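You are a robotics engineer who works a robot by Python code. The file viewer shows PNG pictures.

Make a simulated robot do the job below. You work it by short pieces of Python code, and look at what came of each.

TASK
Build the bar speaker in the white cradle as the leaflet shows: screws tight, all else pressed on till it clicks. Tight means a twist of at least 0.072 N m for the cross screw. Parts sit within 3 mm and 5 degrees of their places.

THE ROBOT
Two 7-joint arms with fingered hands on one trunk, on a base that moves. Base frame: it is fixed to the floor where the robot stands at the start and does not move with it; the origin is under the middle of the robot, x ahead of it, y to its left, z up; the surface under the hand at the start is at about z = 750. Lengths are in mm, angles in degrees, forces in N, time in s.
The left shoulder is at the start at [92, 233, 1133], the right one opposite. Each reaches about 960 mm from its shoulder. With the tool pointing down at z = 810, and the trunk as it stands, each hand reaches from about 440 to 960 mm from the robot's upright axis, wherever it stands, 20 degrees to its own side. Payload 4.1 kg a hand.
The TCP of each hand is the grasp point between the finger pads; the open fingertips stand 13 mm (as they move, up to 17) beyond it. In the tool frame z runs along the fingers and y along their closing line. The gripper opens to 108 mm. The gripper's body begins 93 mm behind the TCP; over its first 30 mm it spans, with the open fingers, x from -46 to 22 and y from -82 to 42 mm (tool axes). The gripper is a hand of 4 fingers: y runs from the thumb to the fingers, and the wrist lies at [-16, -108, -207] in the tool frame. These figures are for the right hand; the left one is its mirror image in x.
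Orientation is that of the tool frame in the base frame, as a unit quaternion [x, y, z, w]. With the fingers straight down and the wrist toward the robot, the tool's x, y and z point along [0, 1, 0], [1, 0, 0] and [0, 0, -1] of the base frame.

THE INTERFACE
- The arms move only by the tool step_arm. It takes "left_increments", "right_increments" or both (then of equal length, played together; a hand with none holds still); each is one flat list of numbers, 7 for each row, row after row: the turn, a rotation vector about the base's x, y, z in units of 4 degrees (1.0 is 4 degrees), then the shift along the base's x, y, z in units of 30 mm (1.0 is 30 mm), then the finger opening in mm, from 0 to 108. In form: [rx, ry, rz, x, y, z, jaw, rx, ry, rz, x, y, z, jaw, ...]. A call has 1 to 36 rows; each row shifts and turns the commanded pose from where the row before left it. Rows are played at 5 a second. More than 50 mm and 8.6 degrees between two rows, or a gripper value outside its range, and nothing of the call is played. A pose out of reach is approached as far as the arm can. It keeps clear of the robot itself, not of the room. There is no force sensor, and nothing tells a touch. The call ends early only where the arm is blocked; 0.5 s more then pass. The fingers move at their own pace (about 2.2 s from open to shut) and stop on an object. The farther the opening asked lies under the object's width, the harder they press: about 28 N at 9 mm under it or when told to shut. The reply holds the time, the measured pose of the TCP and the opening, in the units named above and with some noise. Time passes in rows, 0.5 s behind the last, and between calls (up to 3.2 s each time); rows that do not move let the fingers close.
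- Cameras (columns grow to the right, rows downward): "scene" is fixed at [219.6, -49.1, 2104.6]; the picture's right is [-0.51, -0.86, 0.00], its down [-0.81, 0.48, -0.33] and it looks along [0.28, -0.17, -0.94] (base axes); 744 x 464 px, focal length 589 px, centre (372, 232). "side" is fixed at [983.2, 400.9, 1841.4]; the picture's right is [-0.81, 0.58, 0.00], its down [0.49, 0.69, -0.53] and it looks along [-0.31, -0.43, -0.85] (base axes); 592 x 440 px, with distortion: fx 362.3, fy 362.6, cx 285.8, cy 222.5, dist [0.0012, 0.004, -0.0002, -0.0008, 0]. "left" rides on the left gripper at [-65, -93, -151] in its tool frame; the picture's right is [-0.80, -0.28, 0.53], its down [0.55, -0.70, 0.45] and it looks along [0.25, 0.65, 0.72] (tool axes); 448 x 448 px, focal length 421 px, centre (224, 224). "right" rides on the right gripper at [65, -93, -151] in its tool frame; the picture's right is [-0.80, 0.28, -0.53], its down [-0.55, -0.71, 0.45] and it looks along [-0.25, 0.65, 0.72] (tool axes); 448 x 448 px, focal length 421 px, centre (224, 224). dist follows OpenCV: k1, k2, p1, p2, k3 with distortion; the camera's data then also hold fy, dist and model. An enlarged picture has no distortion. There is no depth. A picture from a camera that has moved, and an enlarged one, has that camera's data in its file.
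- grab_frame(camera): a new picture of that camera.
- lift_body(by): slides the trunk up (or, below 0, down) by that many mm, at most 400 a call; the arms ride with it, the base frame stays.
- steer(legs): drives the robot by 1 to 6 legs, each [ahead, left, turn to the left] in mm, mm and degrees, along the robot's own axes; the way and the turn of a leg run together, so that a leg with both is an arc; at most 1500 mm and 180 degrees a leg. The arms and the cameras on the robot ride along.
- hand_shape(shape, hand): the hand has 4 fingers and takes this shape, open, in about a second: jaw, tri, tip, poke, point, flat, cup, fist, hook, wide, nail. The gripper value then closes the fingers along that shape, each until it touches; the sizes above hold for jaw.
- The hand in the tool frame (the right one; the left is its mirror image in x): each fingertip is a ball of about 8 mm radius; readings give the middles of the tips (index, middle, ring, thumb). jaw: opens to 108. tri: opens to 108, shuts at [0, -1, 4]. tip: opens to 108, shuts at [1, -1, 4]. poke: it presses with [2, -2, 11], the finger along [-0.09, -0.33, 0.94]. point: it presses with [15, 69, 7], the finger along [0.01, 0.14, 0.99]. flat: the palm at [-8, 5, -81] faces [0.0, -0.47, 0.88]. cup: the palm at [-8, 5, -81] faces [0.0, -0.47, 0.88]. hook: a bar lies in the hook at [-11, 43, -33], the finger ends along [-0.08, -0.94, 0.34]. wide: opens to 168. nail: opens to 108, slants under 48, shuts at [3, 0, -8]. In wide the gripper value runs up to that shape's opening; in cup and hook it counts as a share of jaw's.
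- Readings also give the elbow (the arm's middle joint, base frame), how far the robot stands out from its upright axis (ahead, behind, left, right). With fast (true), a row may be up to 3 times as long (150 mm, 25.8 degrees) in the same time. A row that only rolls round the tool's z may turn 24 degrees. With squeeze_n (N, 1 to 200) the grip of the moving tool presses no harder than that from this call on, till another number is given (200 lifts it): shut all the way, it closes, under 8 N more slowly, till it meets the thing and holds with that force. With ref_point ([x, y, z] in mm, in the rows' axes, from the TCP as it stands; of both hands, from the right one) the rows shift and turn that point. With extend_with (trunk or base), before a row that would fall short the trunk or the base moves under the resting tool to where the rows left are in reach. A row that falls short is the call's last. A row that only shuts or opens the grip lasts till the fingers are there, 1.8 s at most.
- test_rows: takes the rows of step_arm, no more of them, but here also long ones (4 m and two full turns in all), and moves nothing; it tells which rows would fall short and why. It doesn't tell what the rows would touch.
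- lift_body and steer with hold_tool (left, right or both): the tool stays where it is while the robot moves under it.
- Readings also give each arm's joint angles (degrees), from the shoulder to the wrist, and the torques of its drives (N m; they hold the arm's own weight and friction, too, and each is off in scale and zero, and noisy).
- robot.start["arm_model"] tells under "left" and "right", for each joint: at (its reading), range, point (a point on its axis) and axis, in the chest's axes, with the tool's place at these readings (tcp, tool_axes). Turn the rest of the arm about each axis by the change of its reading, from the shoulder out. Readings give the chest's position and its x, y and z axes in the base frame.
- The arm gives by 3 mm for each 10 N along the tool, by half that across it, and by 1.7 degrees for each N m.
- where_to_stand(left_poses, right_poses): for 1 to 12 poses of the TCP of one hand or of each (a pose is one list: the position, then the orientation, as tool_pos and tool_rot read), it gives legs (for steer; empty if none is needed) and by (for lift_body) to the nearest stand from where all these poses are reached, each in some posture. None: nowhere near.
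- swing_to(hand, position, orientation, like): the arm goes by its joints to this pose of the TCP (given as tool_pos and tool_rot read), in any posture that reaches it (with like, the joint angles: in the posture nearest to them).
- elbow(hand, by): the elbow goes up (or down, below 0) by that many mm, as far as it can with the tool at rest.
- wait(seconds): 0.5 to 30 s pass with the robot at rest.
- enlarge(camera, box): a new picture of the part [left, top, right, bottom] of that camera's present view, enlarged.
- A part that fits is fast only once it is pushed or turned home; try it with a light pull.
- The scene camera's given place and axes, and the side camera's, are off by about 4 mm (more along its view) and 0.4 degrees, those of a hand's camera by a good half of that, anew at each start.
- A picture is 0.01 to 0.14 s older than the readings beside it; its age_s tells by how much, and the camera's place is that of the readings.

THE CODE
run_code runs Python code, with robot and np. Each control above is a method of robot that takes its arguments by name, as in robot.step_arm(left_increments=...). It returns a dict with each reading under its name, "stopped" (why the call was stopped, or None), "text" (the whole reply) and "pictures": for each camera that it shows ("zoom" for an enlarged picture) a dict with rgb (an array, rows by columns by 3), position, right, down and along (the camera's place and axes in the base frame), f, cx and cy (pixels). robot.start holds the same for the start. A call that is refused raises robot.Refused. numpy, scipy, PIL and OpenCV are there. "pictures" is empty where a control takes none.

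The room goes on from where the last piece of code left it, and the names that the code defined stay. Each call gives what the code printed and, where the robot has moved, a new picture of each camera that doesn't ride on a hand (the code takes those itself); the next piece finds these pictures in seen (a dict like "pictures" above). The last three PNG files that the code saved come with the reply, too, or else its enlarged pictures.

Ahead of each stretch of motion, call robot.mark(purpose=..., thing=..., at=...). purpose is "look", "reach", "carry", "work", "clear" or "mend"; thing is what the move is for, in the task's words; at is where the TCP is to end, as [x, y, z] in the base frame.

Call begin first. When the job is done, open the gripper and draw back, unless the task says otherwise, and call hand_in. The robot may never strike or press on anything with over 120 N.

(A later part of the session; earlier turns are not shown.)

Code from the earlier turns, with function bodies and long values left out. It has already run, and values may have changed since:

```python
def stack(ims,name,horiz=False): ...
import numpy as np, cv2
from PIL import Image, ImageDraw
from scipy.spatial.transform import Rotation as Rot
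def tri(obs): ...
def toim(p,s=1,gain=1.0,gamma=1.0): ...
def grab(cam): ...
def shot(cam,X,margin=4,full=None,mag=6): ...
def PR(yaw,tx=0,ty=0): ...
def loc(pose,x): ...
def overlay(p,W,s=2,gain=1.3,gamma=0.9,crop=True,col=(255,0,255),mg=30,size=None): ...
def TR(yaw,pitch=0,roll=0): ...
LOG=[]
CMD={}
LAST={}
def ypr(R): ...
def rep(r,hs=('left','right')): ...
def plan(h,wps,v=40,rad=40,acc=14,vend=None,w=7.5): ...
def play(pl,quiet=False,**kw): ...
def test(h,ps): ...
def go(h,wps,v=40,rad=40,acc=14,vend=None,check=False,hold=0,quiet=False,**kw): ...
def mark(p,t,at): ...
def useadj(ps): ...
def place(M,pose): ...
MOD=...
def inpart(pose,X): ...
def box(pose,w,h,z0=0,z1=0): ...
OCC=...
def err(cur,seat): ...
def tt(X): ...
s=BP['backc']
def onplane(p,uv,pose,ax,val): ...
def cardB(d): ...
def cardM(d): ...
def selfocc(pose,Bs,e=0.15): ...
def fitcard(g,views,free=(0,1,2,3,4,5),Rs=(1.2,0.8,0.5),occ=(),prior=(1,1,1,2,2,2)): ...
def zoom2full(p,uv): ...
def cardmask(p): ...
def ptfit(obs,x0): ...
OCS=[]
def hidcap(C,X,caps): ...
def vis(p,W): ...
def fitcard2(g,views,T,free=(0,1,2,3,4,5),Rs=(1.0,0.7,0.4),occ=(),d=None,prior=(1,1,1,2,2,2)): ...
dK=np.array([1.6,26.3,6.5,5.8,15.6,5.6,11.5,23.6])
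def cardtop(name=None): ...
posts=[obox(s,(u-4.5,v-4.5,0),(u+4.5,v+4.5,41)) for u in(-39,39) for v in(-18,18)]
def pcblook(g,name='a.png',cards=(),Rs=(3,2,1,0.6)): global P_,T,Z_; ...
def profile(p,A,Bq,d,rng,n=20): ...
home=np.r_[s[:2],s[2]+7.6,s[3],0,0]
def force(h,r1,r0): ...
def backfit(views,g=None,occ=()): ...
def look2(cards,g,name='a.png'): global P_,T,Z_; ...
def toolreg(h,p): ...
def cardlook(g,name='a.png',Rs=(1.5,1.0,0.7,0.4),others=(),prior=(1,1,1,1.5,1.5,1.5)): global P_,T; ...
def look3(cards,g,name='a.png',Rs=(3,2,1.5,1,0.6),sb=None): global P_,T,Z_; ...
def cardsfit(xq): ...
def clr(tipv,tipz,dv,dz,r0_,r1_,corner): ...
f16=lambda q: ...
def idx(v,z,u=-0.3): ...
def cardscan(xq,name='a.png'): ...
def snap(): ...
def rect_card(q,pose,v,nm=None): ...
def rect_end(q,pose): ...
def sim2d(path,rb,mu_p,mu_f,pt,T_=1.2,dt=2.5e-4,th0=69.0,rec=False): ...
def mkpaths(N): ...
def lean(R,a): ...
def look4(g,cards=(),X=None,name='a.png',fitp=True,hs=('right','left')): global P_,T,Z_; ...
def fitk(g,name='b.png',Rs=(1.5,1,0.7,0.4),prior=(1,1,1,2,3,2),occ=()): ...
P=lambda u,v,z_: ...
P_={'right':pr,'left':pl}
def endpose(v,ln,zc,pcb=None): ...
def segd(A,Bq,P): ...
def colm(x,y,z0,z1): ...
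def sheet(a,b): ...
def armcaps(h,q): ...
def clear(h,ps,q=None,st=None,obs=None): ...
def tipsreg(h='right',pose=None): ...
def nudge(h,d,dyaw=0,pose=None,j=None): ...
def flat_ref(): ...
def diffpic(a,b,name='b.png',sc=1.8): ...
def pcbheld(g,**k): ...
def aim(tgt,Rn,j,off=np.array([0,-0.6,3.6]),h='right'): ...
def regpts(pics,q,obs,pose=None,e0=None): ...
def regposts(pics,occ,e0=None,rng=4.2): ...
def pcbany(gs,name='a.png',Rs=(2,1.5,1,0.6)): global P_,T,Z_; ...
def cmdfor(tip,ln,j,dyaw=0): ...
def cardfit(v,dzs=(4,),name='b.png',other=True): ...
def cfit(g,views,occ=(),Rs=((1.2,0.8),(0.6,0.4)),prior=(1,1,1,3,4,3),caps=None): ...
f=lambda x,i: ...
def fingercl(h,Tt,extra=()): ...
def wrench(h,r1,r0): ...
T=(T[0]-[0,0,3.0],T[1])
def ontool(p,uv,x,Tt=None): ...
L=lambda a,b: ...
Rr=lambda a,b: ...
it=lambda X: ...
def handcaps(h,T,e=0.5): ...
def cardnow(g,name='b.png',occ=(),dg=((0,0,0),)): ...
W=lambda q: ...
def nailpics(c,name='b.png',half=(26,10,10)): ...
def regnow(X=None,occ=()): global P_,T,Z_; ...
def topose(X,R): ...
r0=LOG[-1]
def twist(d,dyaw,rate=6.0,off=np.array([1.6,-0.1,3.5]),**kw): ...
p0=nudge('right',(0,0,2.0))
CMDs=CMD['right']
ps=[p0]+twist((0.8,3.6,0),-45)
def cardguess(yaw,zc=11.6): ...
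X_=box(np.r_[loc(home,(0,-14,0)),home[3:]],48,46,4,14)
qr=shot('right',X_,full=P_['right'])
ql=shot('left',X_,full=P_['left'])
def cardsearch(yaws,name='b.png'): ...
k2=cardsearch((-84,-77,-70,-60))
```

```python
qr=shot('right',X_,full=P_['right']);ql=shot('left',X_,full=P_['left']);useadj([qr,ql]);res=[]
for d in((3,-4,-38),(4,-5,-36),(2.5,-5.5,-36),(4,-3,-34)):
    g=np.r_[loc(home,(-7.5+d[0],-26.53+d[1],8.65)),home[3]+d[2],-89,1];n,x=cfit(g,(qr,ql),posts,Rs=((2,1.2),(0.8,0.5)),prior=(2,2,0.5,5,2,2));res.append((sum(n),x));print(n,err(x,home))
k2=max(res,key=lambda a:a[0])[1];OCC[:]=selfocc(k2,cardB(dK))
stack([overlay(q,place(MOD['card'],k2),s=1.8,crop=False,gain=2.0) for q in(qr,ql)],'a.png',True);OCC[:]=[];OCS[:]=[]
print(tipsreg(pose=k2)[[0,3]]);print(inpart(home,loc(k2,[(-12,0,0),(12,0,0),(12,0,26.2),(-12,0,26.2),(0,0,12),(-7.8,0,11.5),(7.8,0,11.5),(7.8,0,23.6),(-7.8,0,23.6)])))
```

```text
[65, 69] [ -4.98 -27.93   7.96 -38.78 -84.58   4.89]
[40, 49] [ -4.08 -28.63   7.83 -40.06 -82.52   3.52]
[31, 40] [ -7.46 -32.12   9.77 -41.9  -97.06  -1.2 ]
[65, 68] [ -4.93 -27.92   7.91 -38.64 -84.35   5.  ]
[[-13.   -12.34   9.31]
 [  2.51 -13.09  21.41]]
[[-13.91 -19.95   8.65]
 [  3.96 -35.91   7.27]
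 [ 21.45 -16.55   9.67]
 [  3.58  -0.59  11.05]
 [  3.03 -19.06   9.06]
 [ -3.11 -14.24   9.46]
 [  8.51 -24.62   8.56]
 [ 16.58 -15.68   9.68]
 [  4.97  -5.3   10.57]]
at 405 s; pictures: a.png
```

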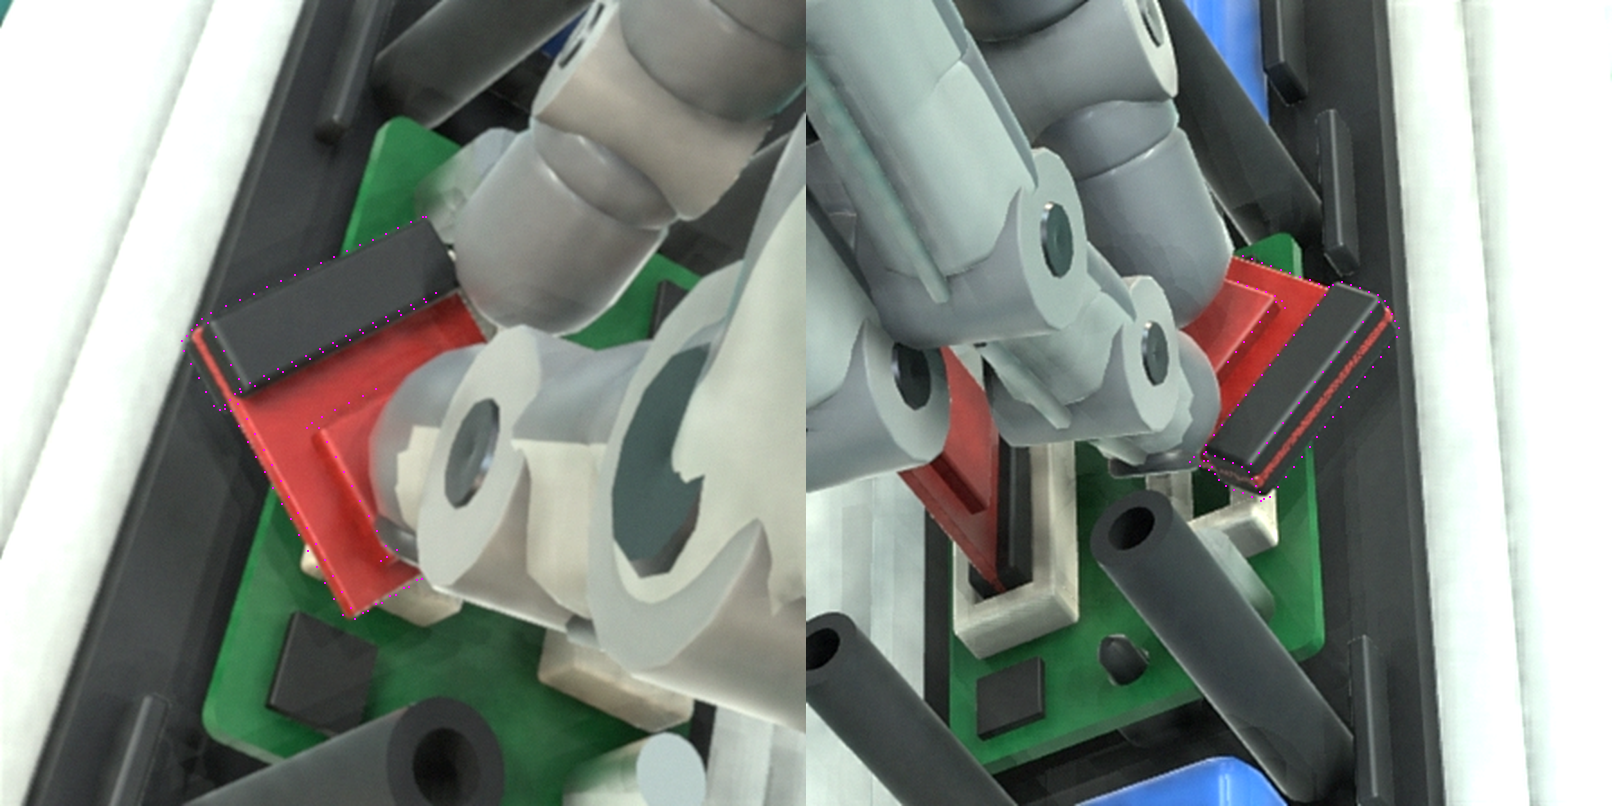

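```python
go('right',[nudge('right',(0,-1,6)),nudge('right',(0,-4,30))],v=3,rad=2,acc=1.5) if False else None
X,R,J=CMD['right'];Bm=PR(s[3])
ps=[(X+Bm@np.array(d,float),R,J) for d in[(0,-0.5,1.5),(0,-1,3),(0,-1.5,4.5),(0,-2,6.5),(0,-2.5,9),(0,-3,12),(0,-3,16),(0,-3,21),(0,-3,26),(0,-3,30)]]
play({'right':ps})
xt=pcbany([np.r_[loc(home,(0,0,0.3)),home[3],0,0]])
X_=box(np.r_[loc(home,(0,-30,0)),home[3:]],60,70,-20,20);qr=shot('right',X_,full=P_['right']);ql=shot('left',X_,full=P_['left']);useadj([qr,ql])
stack([toim(qr,1.9,1.6),toim(ql,1.9,1.6)],'a.png',True)
```

```text
right t 407.6 pos [511.  -67.8 832.6] ypr [63.99 -2.3  -0.29] err [1.06 1.65 0.5 ] w 5.7
   tips [[1.3, 8.7, 4.1], [-10.1, -4.4, -51.0], [-27.1, -8.6, -60.9], [1.2, -10.9, 2.3]] q [72.2, 17.6, -82.9, 91.4, 59.9, -41.9, 19.2] chest 1193.0
reg [-0.02  0.02  0.04 -0.4  -3.59 -0.61] 82 / 82
reg [ 0.03 -0.05 -0.04 -0.34 -0.79 -1.14] 86 / 93
122 [ 0.24 -0.08  0.02  0.22 -0.44 -0.25]
tips in home [[-8.7, -17.0, 50.6], [10.9, -18.4, 51.6]] in pcb [[-8.8, -17.2, 50.5], [10.8, -18.8, 51.4]]
at 408 s; pictures: scene, side, a.png
```

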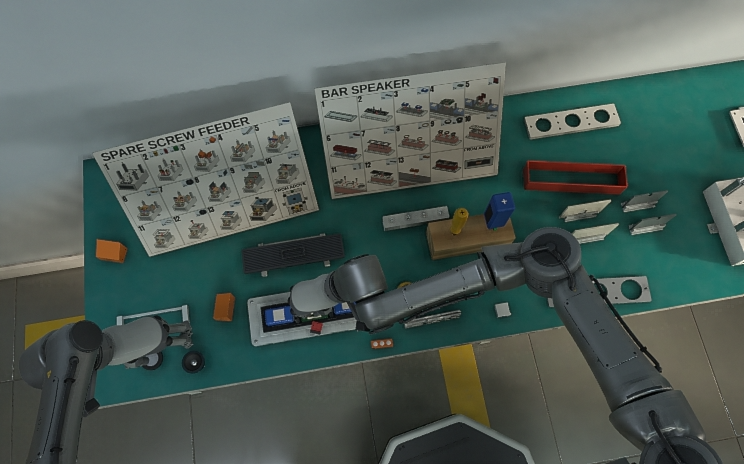

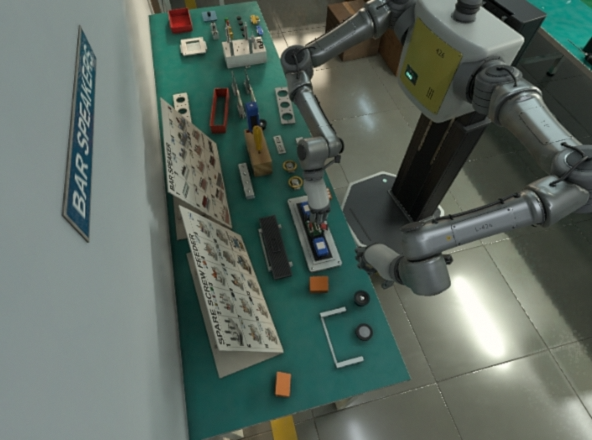

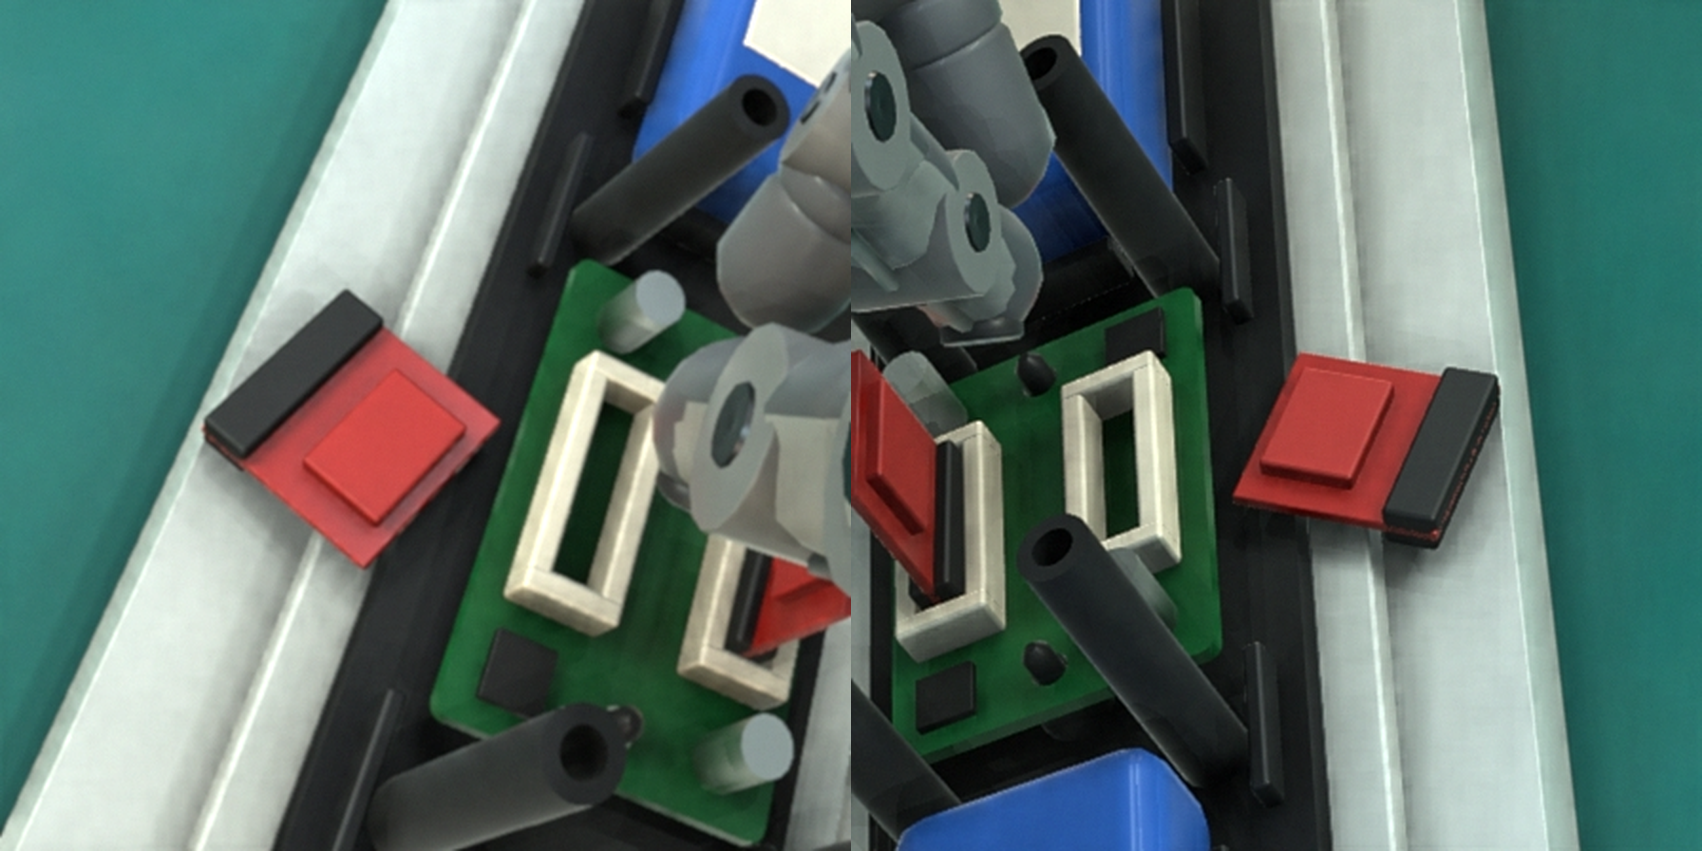

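```python
A_=1.9
pa,e1=tri([(qr,np.array([500,423])/A_),(ql,np.array([1234-851,497])/A_)]);pb,e2=tri([(qr,np.array([365,567])/A_),(ql,np.array([1302-851,354])/A_)]);pc,e3=tri([(qr,np.array([207,434])/A_),(ql,np.array([1498-851,392])/A_)])
print(inpart(home,np.array([pa,pb,pc])),e1,e2,e3)
ex=(pb-pa)/np.linalg.norm(pb-pa);ez=(pb-pc);ez-=ex*(ez@ex);ez/=np.linalg.norm(ez)
g=topose((pa+pb)/2-26.2*ez-[0,0,0.5],np.c_[ex,np.cross(ez,ex),ez]);print(err(g,home))
k2=cardnow(g,dg=((0,0,0,0),(0,0,0.5,0),(0,0,-0.5,0)))
print(inpart(home,loc(k2,[(-12,0,0),(12,0,0),(12,0,26.2),(-12,0,26.2),(0,0,12)])))
print(PR(home[3]).T@PR(*k2[3:]))
```

```text
[[ -5.04 -24.44  -2.56]
 [ 16.67 -33.44  -5.27]
 [  6.74 -54.94 -13.85]] [0.02 0.02] [0.08 0.08] [0.19 0.19]
[ -4.56 -51.29 -13.33 -17.92 -69.58   8.53]
[108, 129] [ -4.11 -51.06 -12.29 -16.58 -71.72   9.4 ]
[106, 130] [ -4.12 -51.07 -12.27 -16.59 -71.81   9.42]
[109, 129] [ -4.12 -51.07 -12.28 -16.58 -71.75   9.4 ]
tips in card [[-24.6, -48.2, 46.9], [-6.1, -49.6, 53.6]]
[[-15.17 -46.65 -10.79]
 [  6.94 -55.48 -13.77]
 [ 17.12 -32.68  -5.83]
 [ -5.   -23.85  -2.85]
 [  0.55 -40.62  -8.64]]
[[ 0.92  0.    0.39]
 [-0.37  0.33  0.87]
 [-0.12 -0.94  0.3 ]]
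at 408 s; pictures: b.png
```

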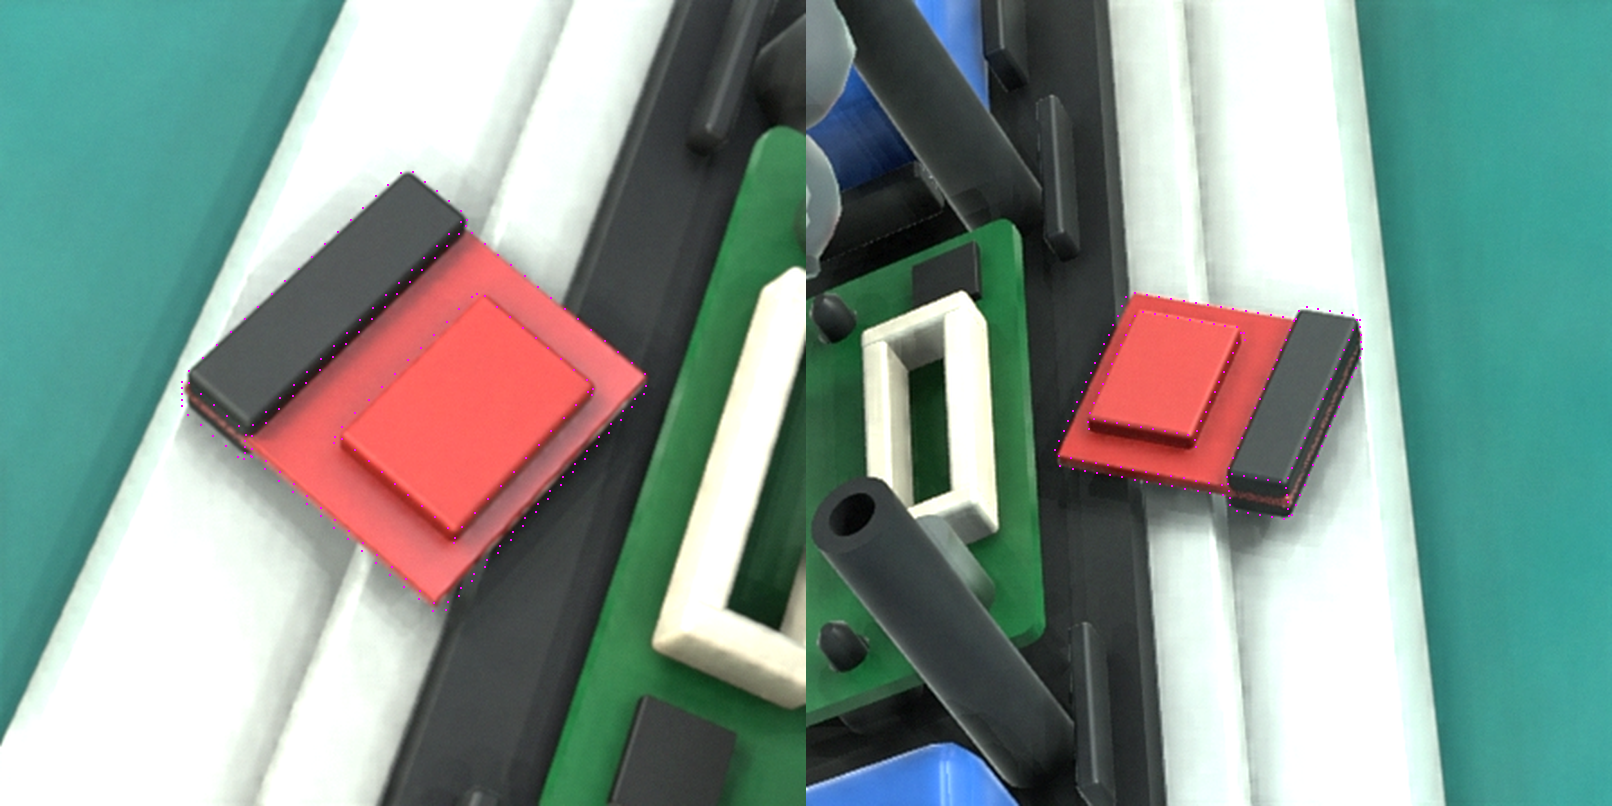

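```python
import os
print(k2, home, s)
c2=loc(home,(0,-38,-8))
Xb=np.array([loc(home,(a,b,c)) for a in(-55,55) for b in (-70,30) for c in(-25,30)])
ims=[]
for cam in ['left','right','side','scene']:
    p=shot(cam,Xb); ims.append(toim(p,1,1.3,0.85))
W=max(i.width for i in ims)*2;H=max(i.height for i in ims)*2
im=Image.new('RGB',(W,H))
for i,a in enumerate(ims): im.paste(a,((i%2)*W//2,(i//2)*H//2))
im.save('a.png')
toim(grab('scene'),1.6,1.2,0.9).save('b.png')
```

```text
[480.06 -53.35 765.79 -37.97 -71.75   9.4 ] [526.11 -75.81 778.07 -21.39   0.     0.  ] [526.11 -75.81 770.47 -21.39   0.     0.  ]
at 408 s; pictures: a.png, b.png
```

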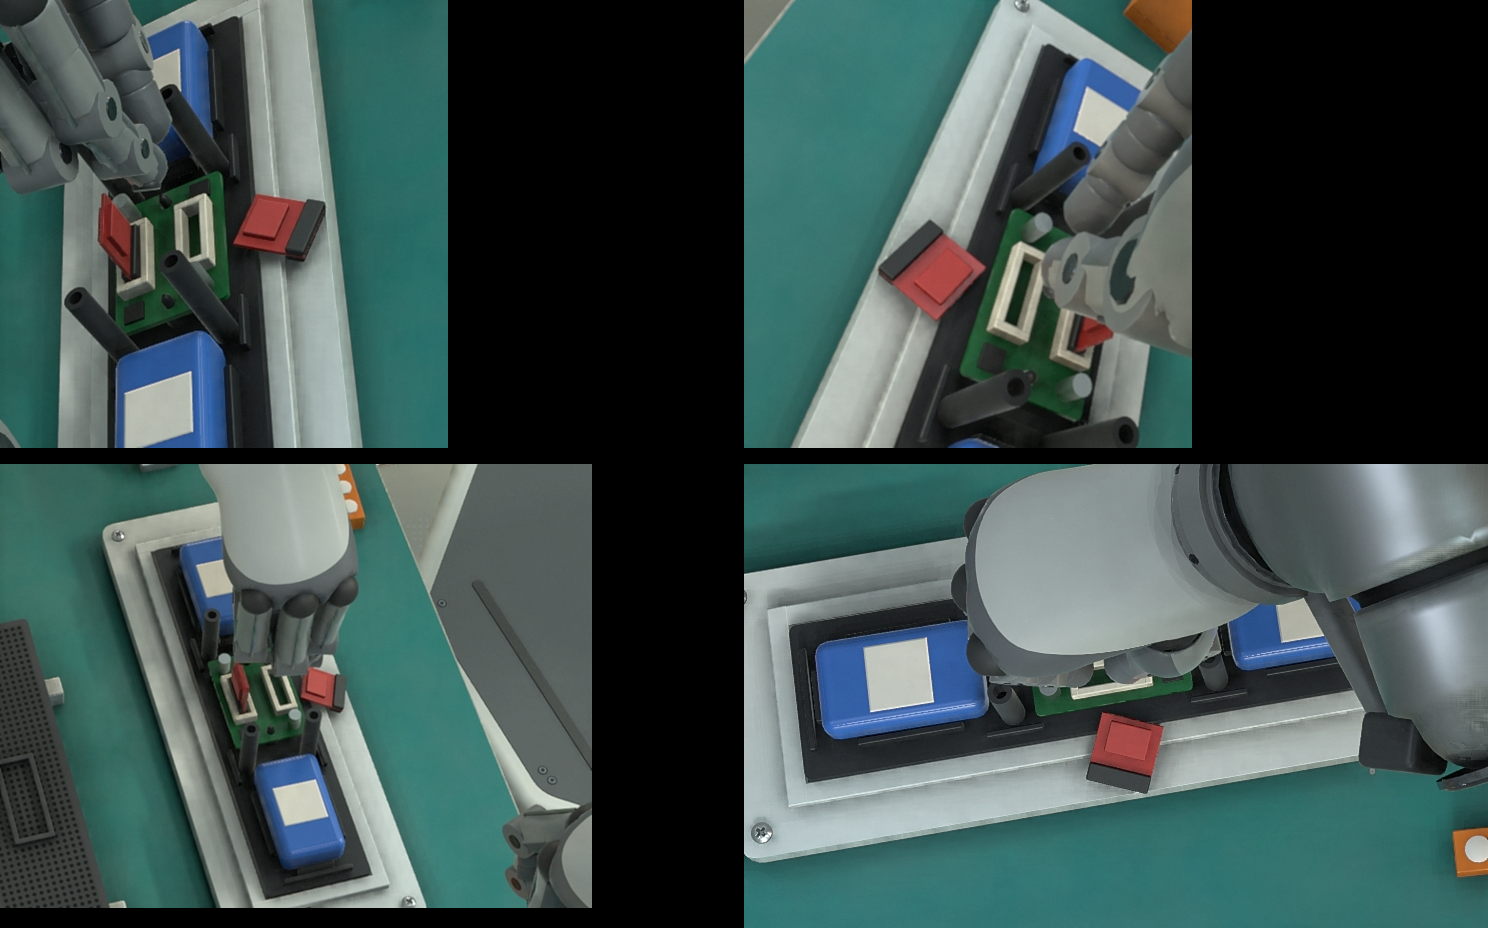

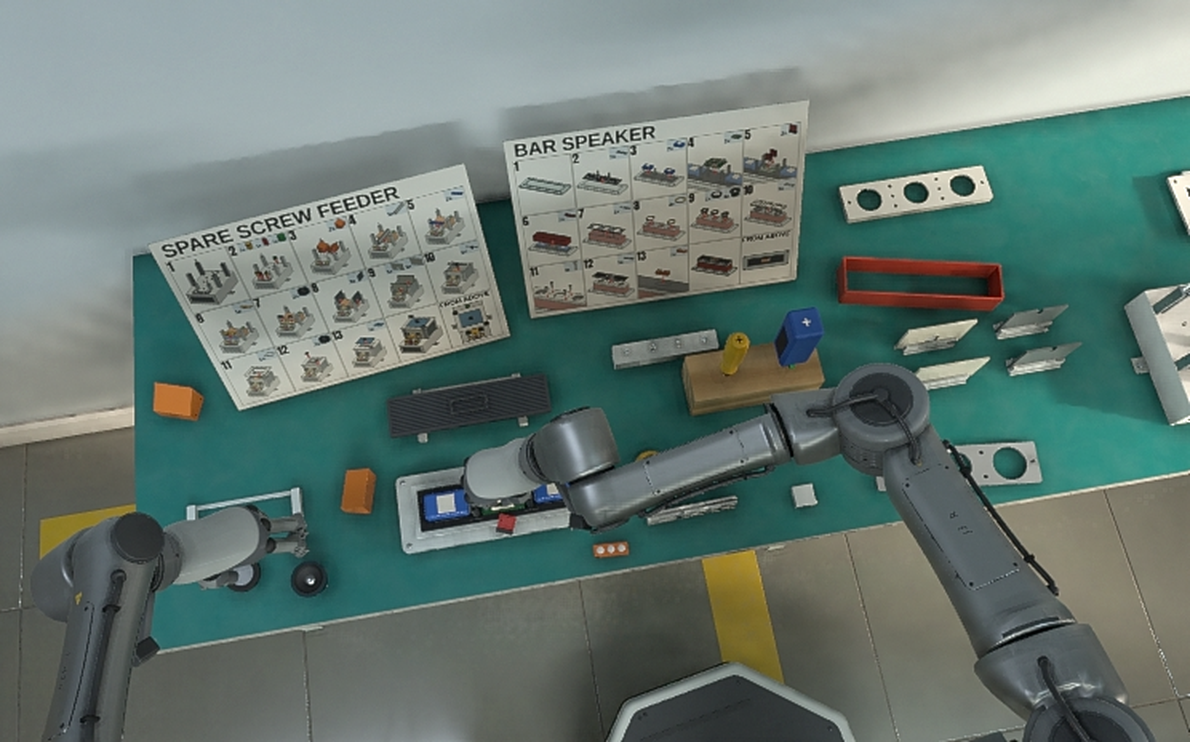

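```python
H=lambda X:(np.asarray(X,float)-np.array(home[:3]))@PR(home[3])
PP=np.array([15,69,-1.0])   # ball centre of the pointing finger
pc=loc(k2,(0,0,19));nk=PR(*k2[3:6])[:,1];nk=nk*np.sign(nk[2]);print('card point',H(pc),'normal',nk@PR(home[3]))
for pit in(14,-14):
    R=TR(-38,pit);print(pit,'tool z',R[:,2]@PR(home[3]),'tool x',R[:,0]@PR(home[3]))
print(CMD['right'][0],ypr(CMD['right'][1]),CMD['right'][2],LAST['right_joint angles'])
```

```text
card point [  3.26 -34.53  -6.52] normal [-0.   -0.33  0.94]
14 tool z [-0.07 -0.23 -0.97] tool x [-0.96  0.29  0.  ]
-14 tool z [ 0.07  0.23 -0.97] tool x [-0.96  0.29  0.  ]
[509.94 -69.45 832.1 ] [63.69 -1.79 -0.79] 3.0 [72.2, 17.6, -82.9, 91.4, 59.9, -41.9, 19.2]
at 408 s; pictures: none, as the robot has not moved
```

```python
R1=TR(-36,-14);b1=loc(home,(3.3,-37.5,36));X1=b1-R1@PP;print(H(X1))
ps=plan('right',[(loc(home,(0,-62,52)),TR(15,-8),20),(X1,R1,40)],v=30,rad=30);print(len(ps),test('right',ps));clear('right',ps)
mark('mend','red card',X1);play({'right':ps})
r=robot.hand_shape(shape='point',hand='right');CMD['right']=(*CMD['right'][:2],108);rep(r,('right',))
regnow();print('tips',tipsreg(pose=home).round(1).tolist())
Xb=np.array([loc(home,(a,b,c)) for a in(-40,60) for b in (-130,10) for c in(-28,60)])
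stack([toim(shot(c,Xb),1.5,1.3,0.85) for c in('left','right')],'a.png',True)
stack([toim(shot(c,Xb),1.2,1.3,0.85) for c in('side','scene')],'b.png',True)
```

```text
[   0.99 -105.83   18.34]
20 every row is in reach
right fingertips at the last pose, as now bent (base frame): [[437.0, -41.0, 795.0], [409.0, -35.0, 845.0], [394.0, -46.0, 852.0], [421.0, -30.0, 791.0]]
clear {'yellow': (142, 1, 0), 'blue': (123, 0, 3), 'leaf1': (228, 5, 0), 'leaf2': (268, 5, 0)} q [  36.  -20.  -71.   71.  -24. -110.   97.] err 0.0 margin 3 elbow [ 148. -256.  906.]
right t 412.0 pos [428.4 -36.1 796.7] ypr [-35.34 -14.65   0.58] err [1.19 2.03 0.3 ] w 41.8
   tips [[-0.7, 26.5, 4.0], [-9.2, -4.2, -51.2], [-27.1, -8.6, -60.9], [-2.5, -27.9, 3.1]] q [61.9, -11.7, -92.3, 81.9, 18.2, -115.6, 126.9] chest 1193.4
right t 413.6 pos [428.3 -36.  796.7] ypr [-35.33 -14.6    0.47] err [1.09 2.13 0.3 ] w 0.1
   tips [[15.1, 69.8, -1.3], [-11.6, -7.4, -59.0], [-26.8, -10.9, -63.5], [12.0, 37.0, -30.9]] q [61.9, -11.7, -92.2, 81.9, 18.2, -115.5, 126.8] chest 1193.3
reg [ 0.02  0.01  0.   -0.96  0.1  -0.32] 70 / 71
reg [ 0.11 -0.07 -0.04 -0.49 -0.91 -0.78] 114 / 119
tips [[1.9, -37.6, 37.9], [6.7, -130.7, 74.1], [20.4, -138.7, 77.5], [-4.4, -76.4, 58.2]]
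at 414 s; pictures: scene, side, a.png, b.png
```

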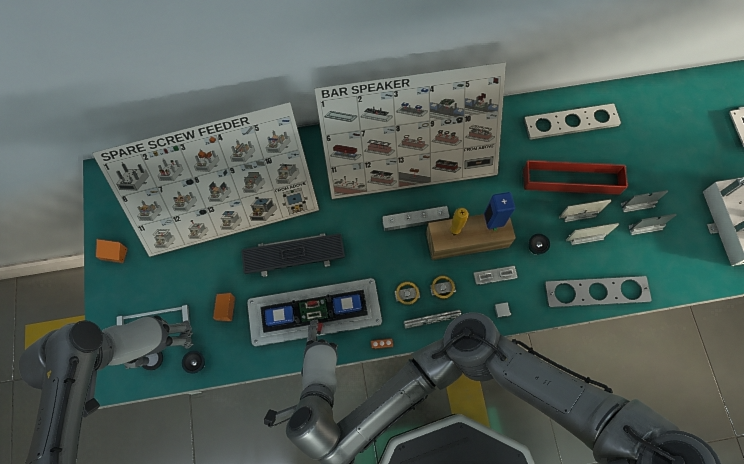

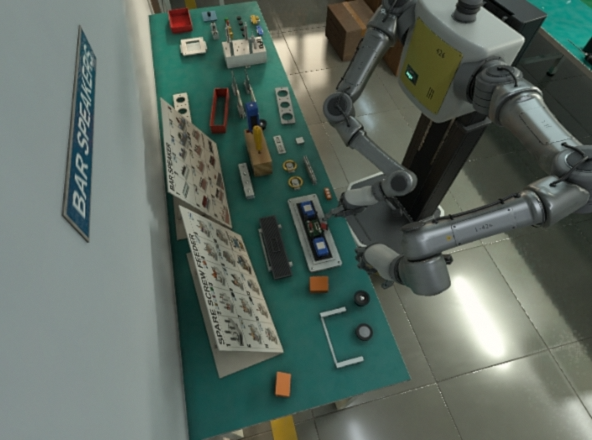

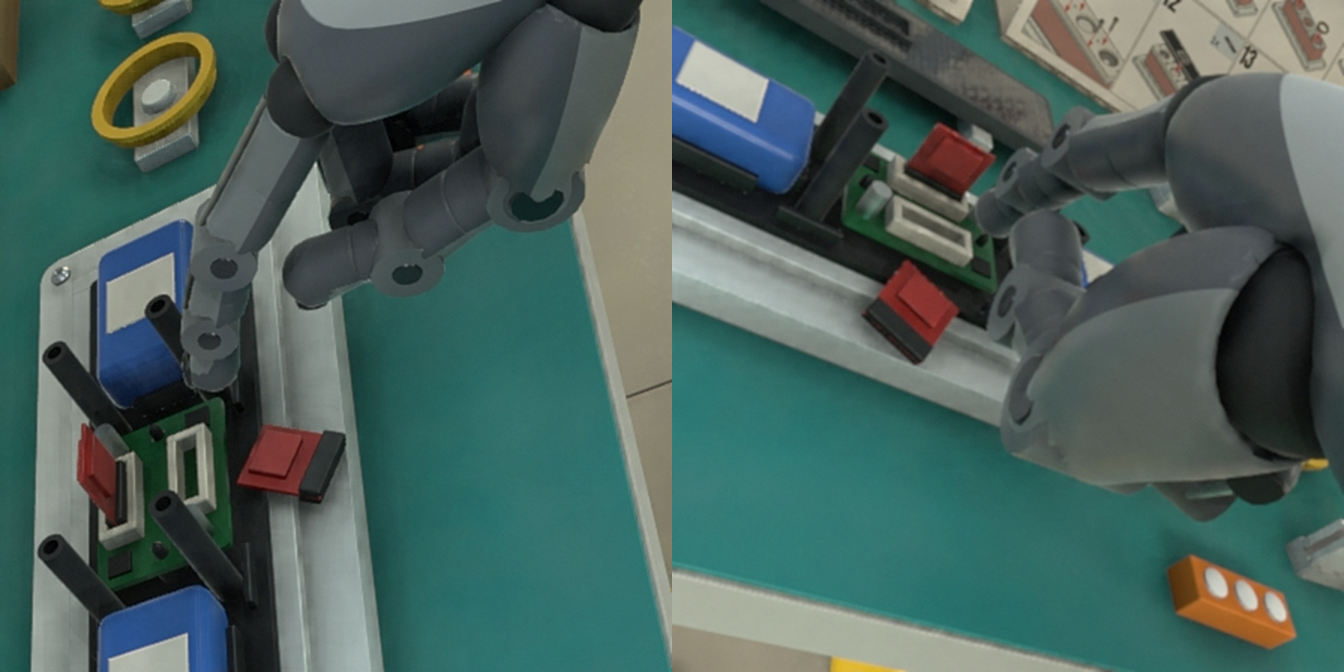

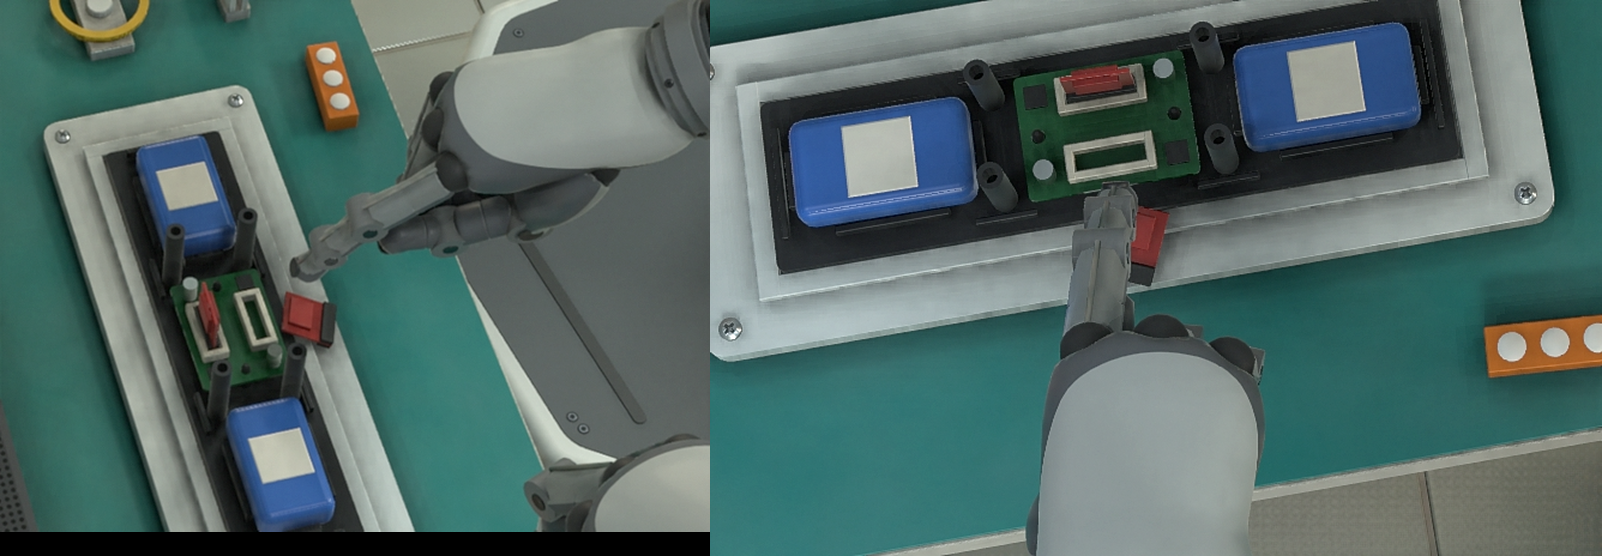

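```python
k2=cardnow(k2,'a.png');print(k2)
PP=np.array(LAST['right_fingertips'][0])
pc=loc(k2,(0,0,18.5));nk=PR(*k2[3:6])[:,1];nk=nk*np.sign(nk[2]);print('face point',H(pc+2.8*nk),'ball',H(pc+10.8*nk))
print([j['range'] for j in robot.start['arm_model']['right']['joints']] if 'joints' in robot.start['arm_model']['right'] else robot.start['arm_model']['right'])
def pt(uvz,R): return aim(loc(home,uvz),R,108,off=PP)
b0=H(pc+10.8*nk);Ra=T[1].copy();Rb=TR(-24,-14)
wps=[pt(b0+(0,0,-1.5),Ra),pt((b0[0]-2,-53,-4),Rb),pt((b0[0]-2,-56,25),Rb),pt((b0[0]-2,-85,10),Rb),pt((b0[0]-2,-85,-18),Rb),pt((b0[0]-2,-70,-18),Rb)]
ps=plan('right',wps,v=30,rad=0);print(len(ps),test('right',ps))
```

```text
[120, 117] [ -4.21 -50.82 -12.5  -16.51 -70.53   9.57]
tips in card [[-5.7, -42.6, 30.0], [0.2, -75.2, 0.7]]
[480.32 -53.36 765.57 -37.89 -70.53   9.57]
face point [  2.96 -35.82  -3.9 ] ball [  2.89 -38.6    3.6 ]
{'at': [-1.11, 146.5, -34.3, 131.51, 45.84, -0.6, 87.45], 'range': [[-66.0, 170.0], [-23.0, 147.0], [-147.0, 147.0], [2.0, 144.0], [-164.0, 164.0], [-115.0, 115.0], [-172.0, 172.0]], 'point': [[66.1, -164.1, 0.8], [65.6, -237.7, 0.9], [66.7, -301.0, 96.7], [95.0, -463.6, 310.2], [176.5, -485.6, 239.2], [364.5, -486.3, 100.3], [397.8, -486.4, 56.6]], 'axis': [[-0.001, -0.9549, 0.2968], [-0.9999, 0.0057, 0.0149], [0.0093, -0.5508, 0.8346], [0.5742, 0.6862, 0.4465], [0.6069, 0.0093, -0.7947], [0.7942, -0.0437, 0.606], [0.6066, -0.0011, -0.795]], 'slides': [False, False, False, False, False, False, False], 'tcp': [473.9, -470.4, -106.0], 'tool_axes': [[0.0001, 1.0, -0.0013], [1.0, -0.0001, 0.006], [0.006, -0.0013, -1.0]]}
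8 every row is in reach
right fingertips at the last pose, as now bent (base frame): [[461.0, -50.0, 759.0], [371.0, -38.0, 797.0], [360.0, -51.0, 802.0], [425.0, -37.0, 781.0]]
at 414 s; pictures: scene, side, a.png
```

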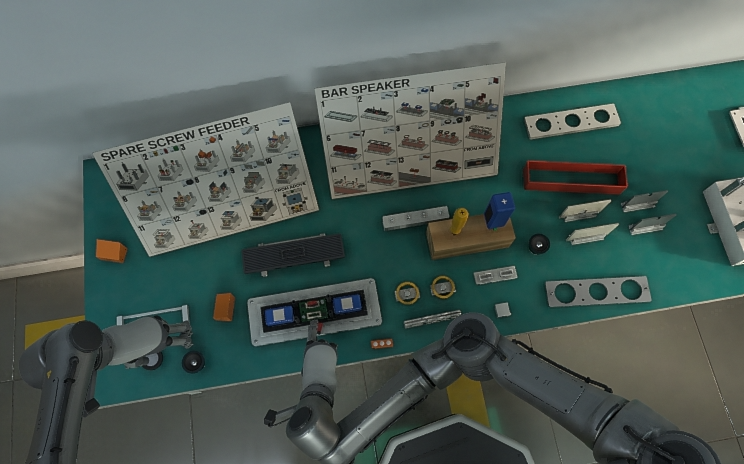

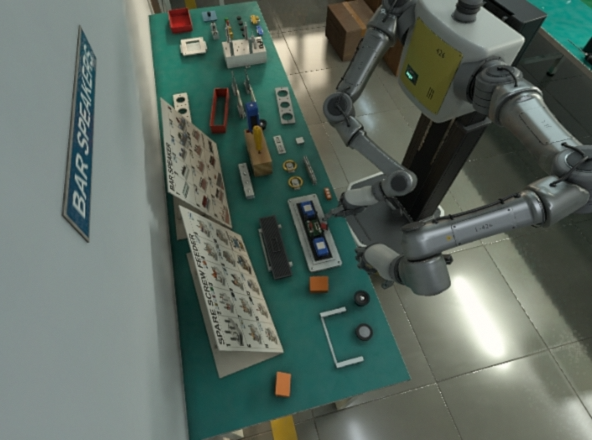

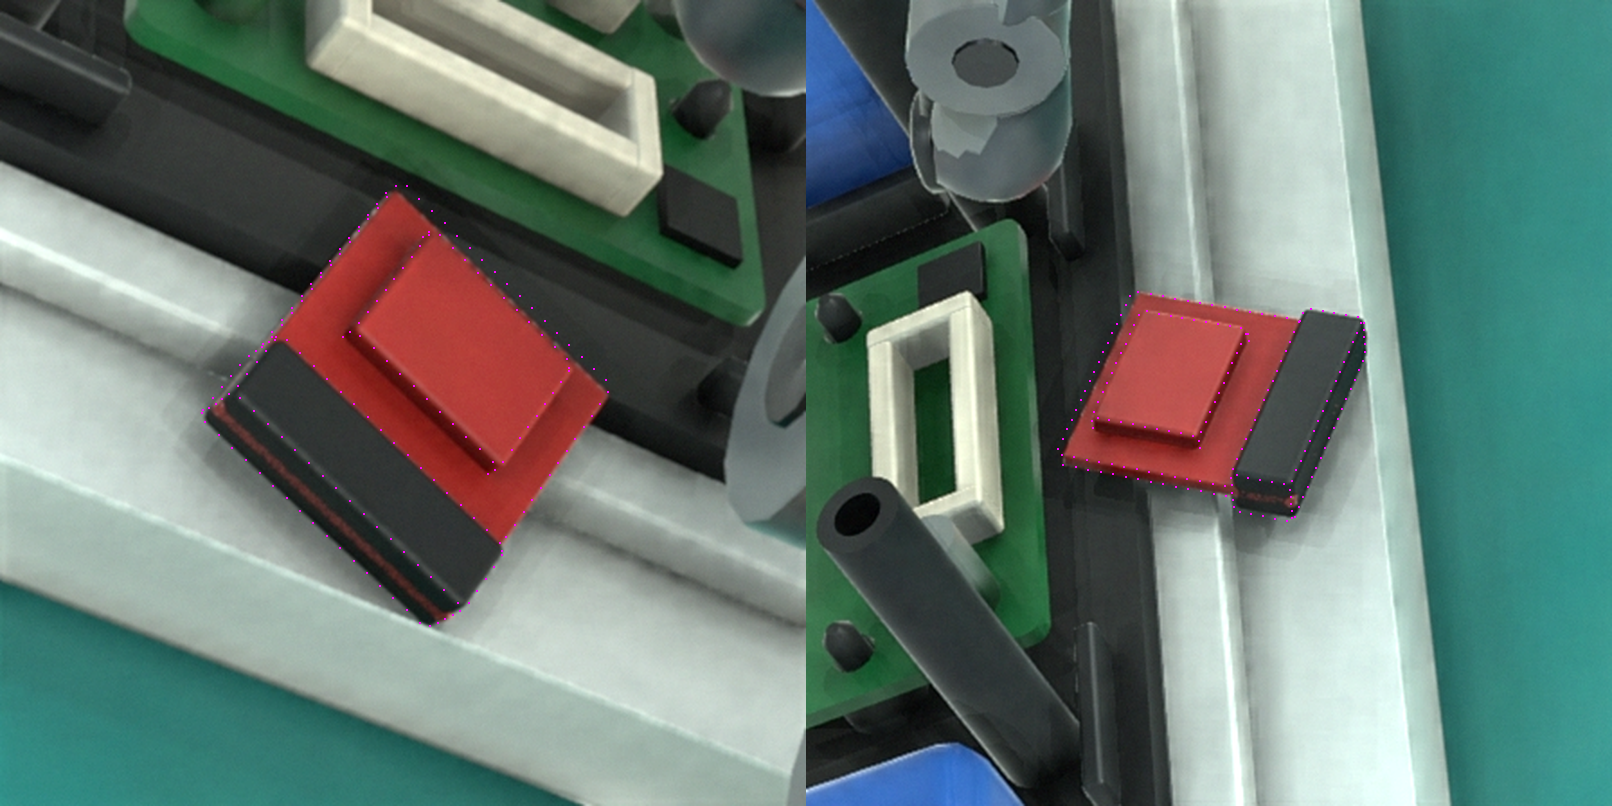

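```python
r0=dict(LAST);w=pt(b0+(0,0,-1.3),Ra);mark('mend','red card',w[0])
r=go('right',[w],v=10,acc=4,vend=1.5);print('F',force('right',r,r0))
regnow();print('tips',tipsreg(pose=home).round(1).tolist())
k2=cardnow(k2,'a.png')
```

```text
right t 415.4 pos [425.8 -37.4 762.1] ypr [-35.43 -14.86   0.48] err [-0.09  1.33  1.25] w 103.6
   tips [[15.0, 68.0, 0.5], [-11.0, -7.3, -60.7], [-27.7, -10.0, -68.3], [10.5, 34.3, -29.1]] q [64.7, -12.1, -99.2, 79.3, 24.6, -110.5, 133.7] chest 1193.6
F [ 0.14  2.12 -3.73]
reg [ 0.01  0.03  0.05 -0.92 -0.71  0.18] 92 / 92
reg [ 0.08 -0.04 -0.02 -0.43 -1.04 -1.07] 153 / 164
tips [[2.9, -40.4, 1.1], [7.4, -132.6, 40.9], [22.5, -141.0, 47.4], [-2.2, -80.5, 21.1]]
[89, 102] [ -3.95 -50.7  -12.47 -16.03 -71.72  10.13]
tips in card [[0.7, -9.5, 15.7], [8.1, -41.5, -15.1]]
at 416 s; pictures: scene, side, a.png
```

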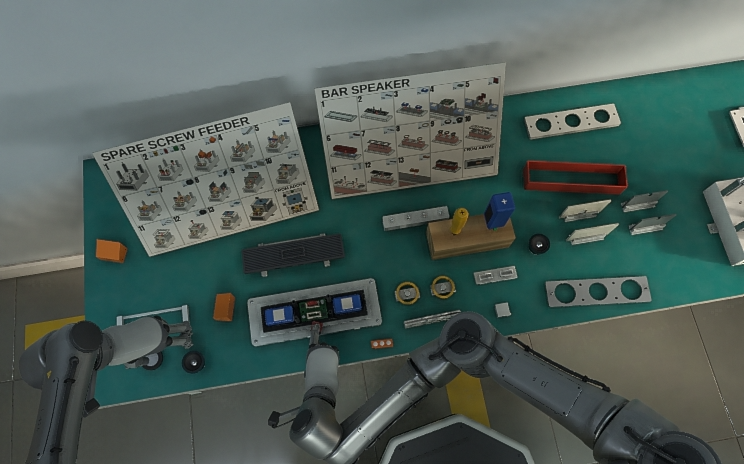

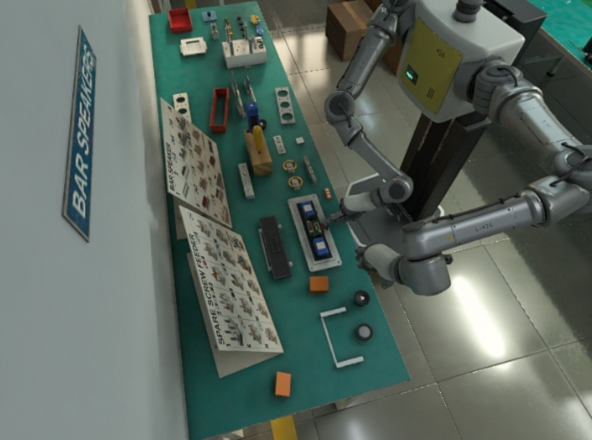

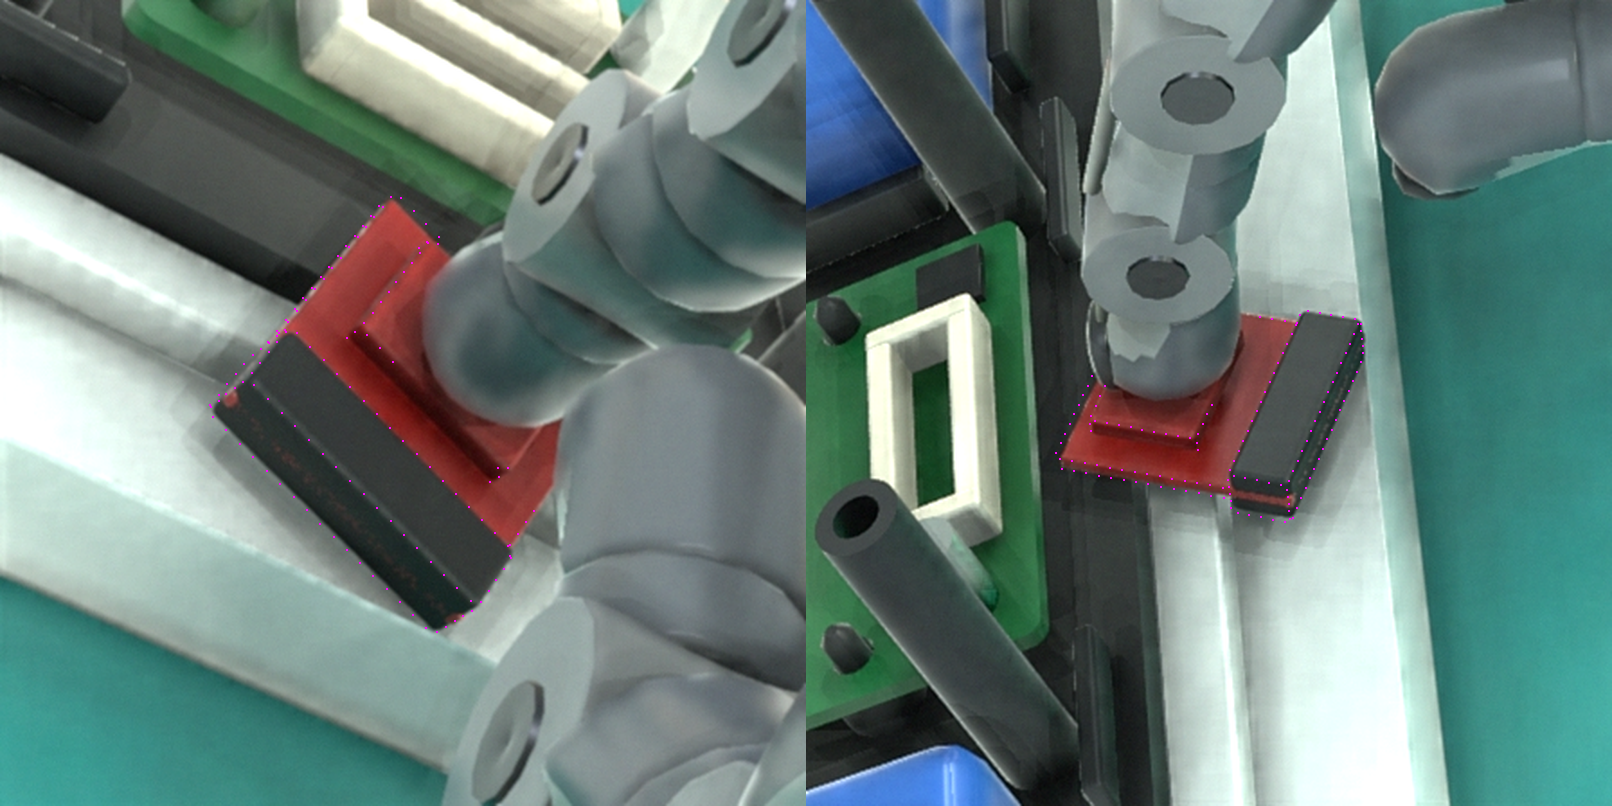

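```python
PP=np.array([15,69,-0.5])
def rel(d,dyaw=0,piv=PP,h='right',j=None,C=None):
    X,R,J=C or CMD[h];Q=Rot.from_euler('z',dyaw,degrees=True).as_matrix();b=X+R@piv
    return b+PR(s[3])@np.array(d,float)-Q@R@piv,Q@R,J if j is None else j
wps=[rel((-0.5,-5,-2.4),6),rel((-1,-9.5,-5.4),12)];ps=plan('right',wps,v=2.2,rad=0,acc=2,w=3);print(len(ps));mark('mend','red card',wps[-1][0])
r=play({'right':ps});print('F',force('right',r,r0))
regnow();print('tips',tipsreg(pose=home).round(1).tolist())
Xb=np.array([loc(home,(a,b,c)) for a in(-25,25) for b in (-75,-25) for c in(-28,10)])
qs=[shot(c,Xb,full=P_[c]) for c in('right','left')];useadj(qs);stack([toim(q,1.8,1.5,0.85) for q in qs],'a.png',True)
```

```text
16
right t 419.0 pos [414.3 -46.9 757.2] ypr [-23.66 -15.36   0.81] err [1.16 1.1  1.75] w 0.0
   tips [[15.0, 68.3, -0.7], [-11.0, -7.3, -60.7], [-27.7, -10.0, -68.3], [10.5, 34.3, -29.1]] q [65.9, -6.4, -104.0, 89.4, 20.0, -105.8, 131.3] chest 1192.5
F [-1.61  1.35 -8.33]
reg [ 0.09 -0.01 -0.01 -3.11 -0.24 -0.96] 87 / 87
reg [ 0.05 -0.1  -0.02 -0.65 -0.9  -1.13] 172 / 177
tips [[2.6, -50.0, -1.5], [26.3, -139.7, 35.7], [42.9, -144.9, 42.0], [6.1, -90.5, 16.7]]
at 419 s; pictures: scene, side, a.png
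```

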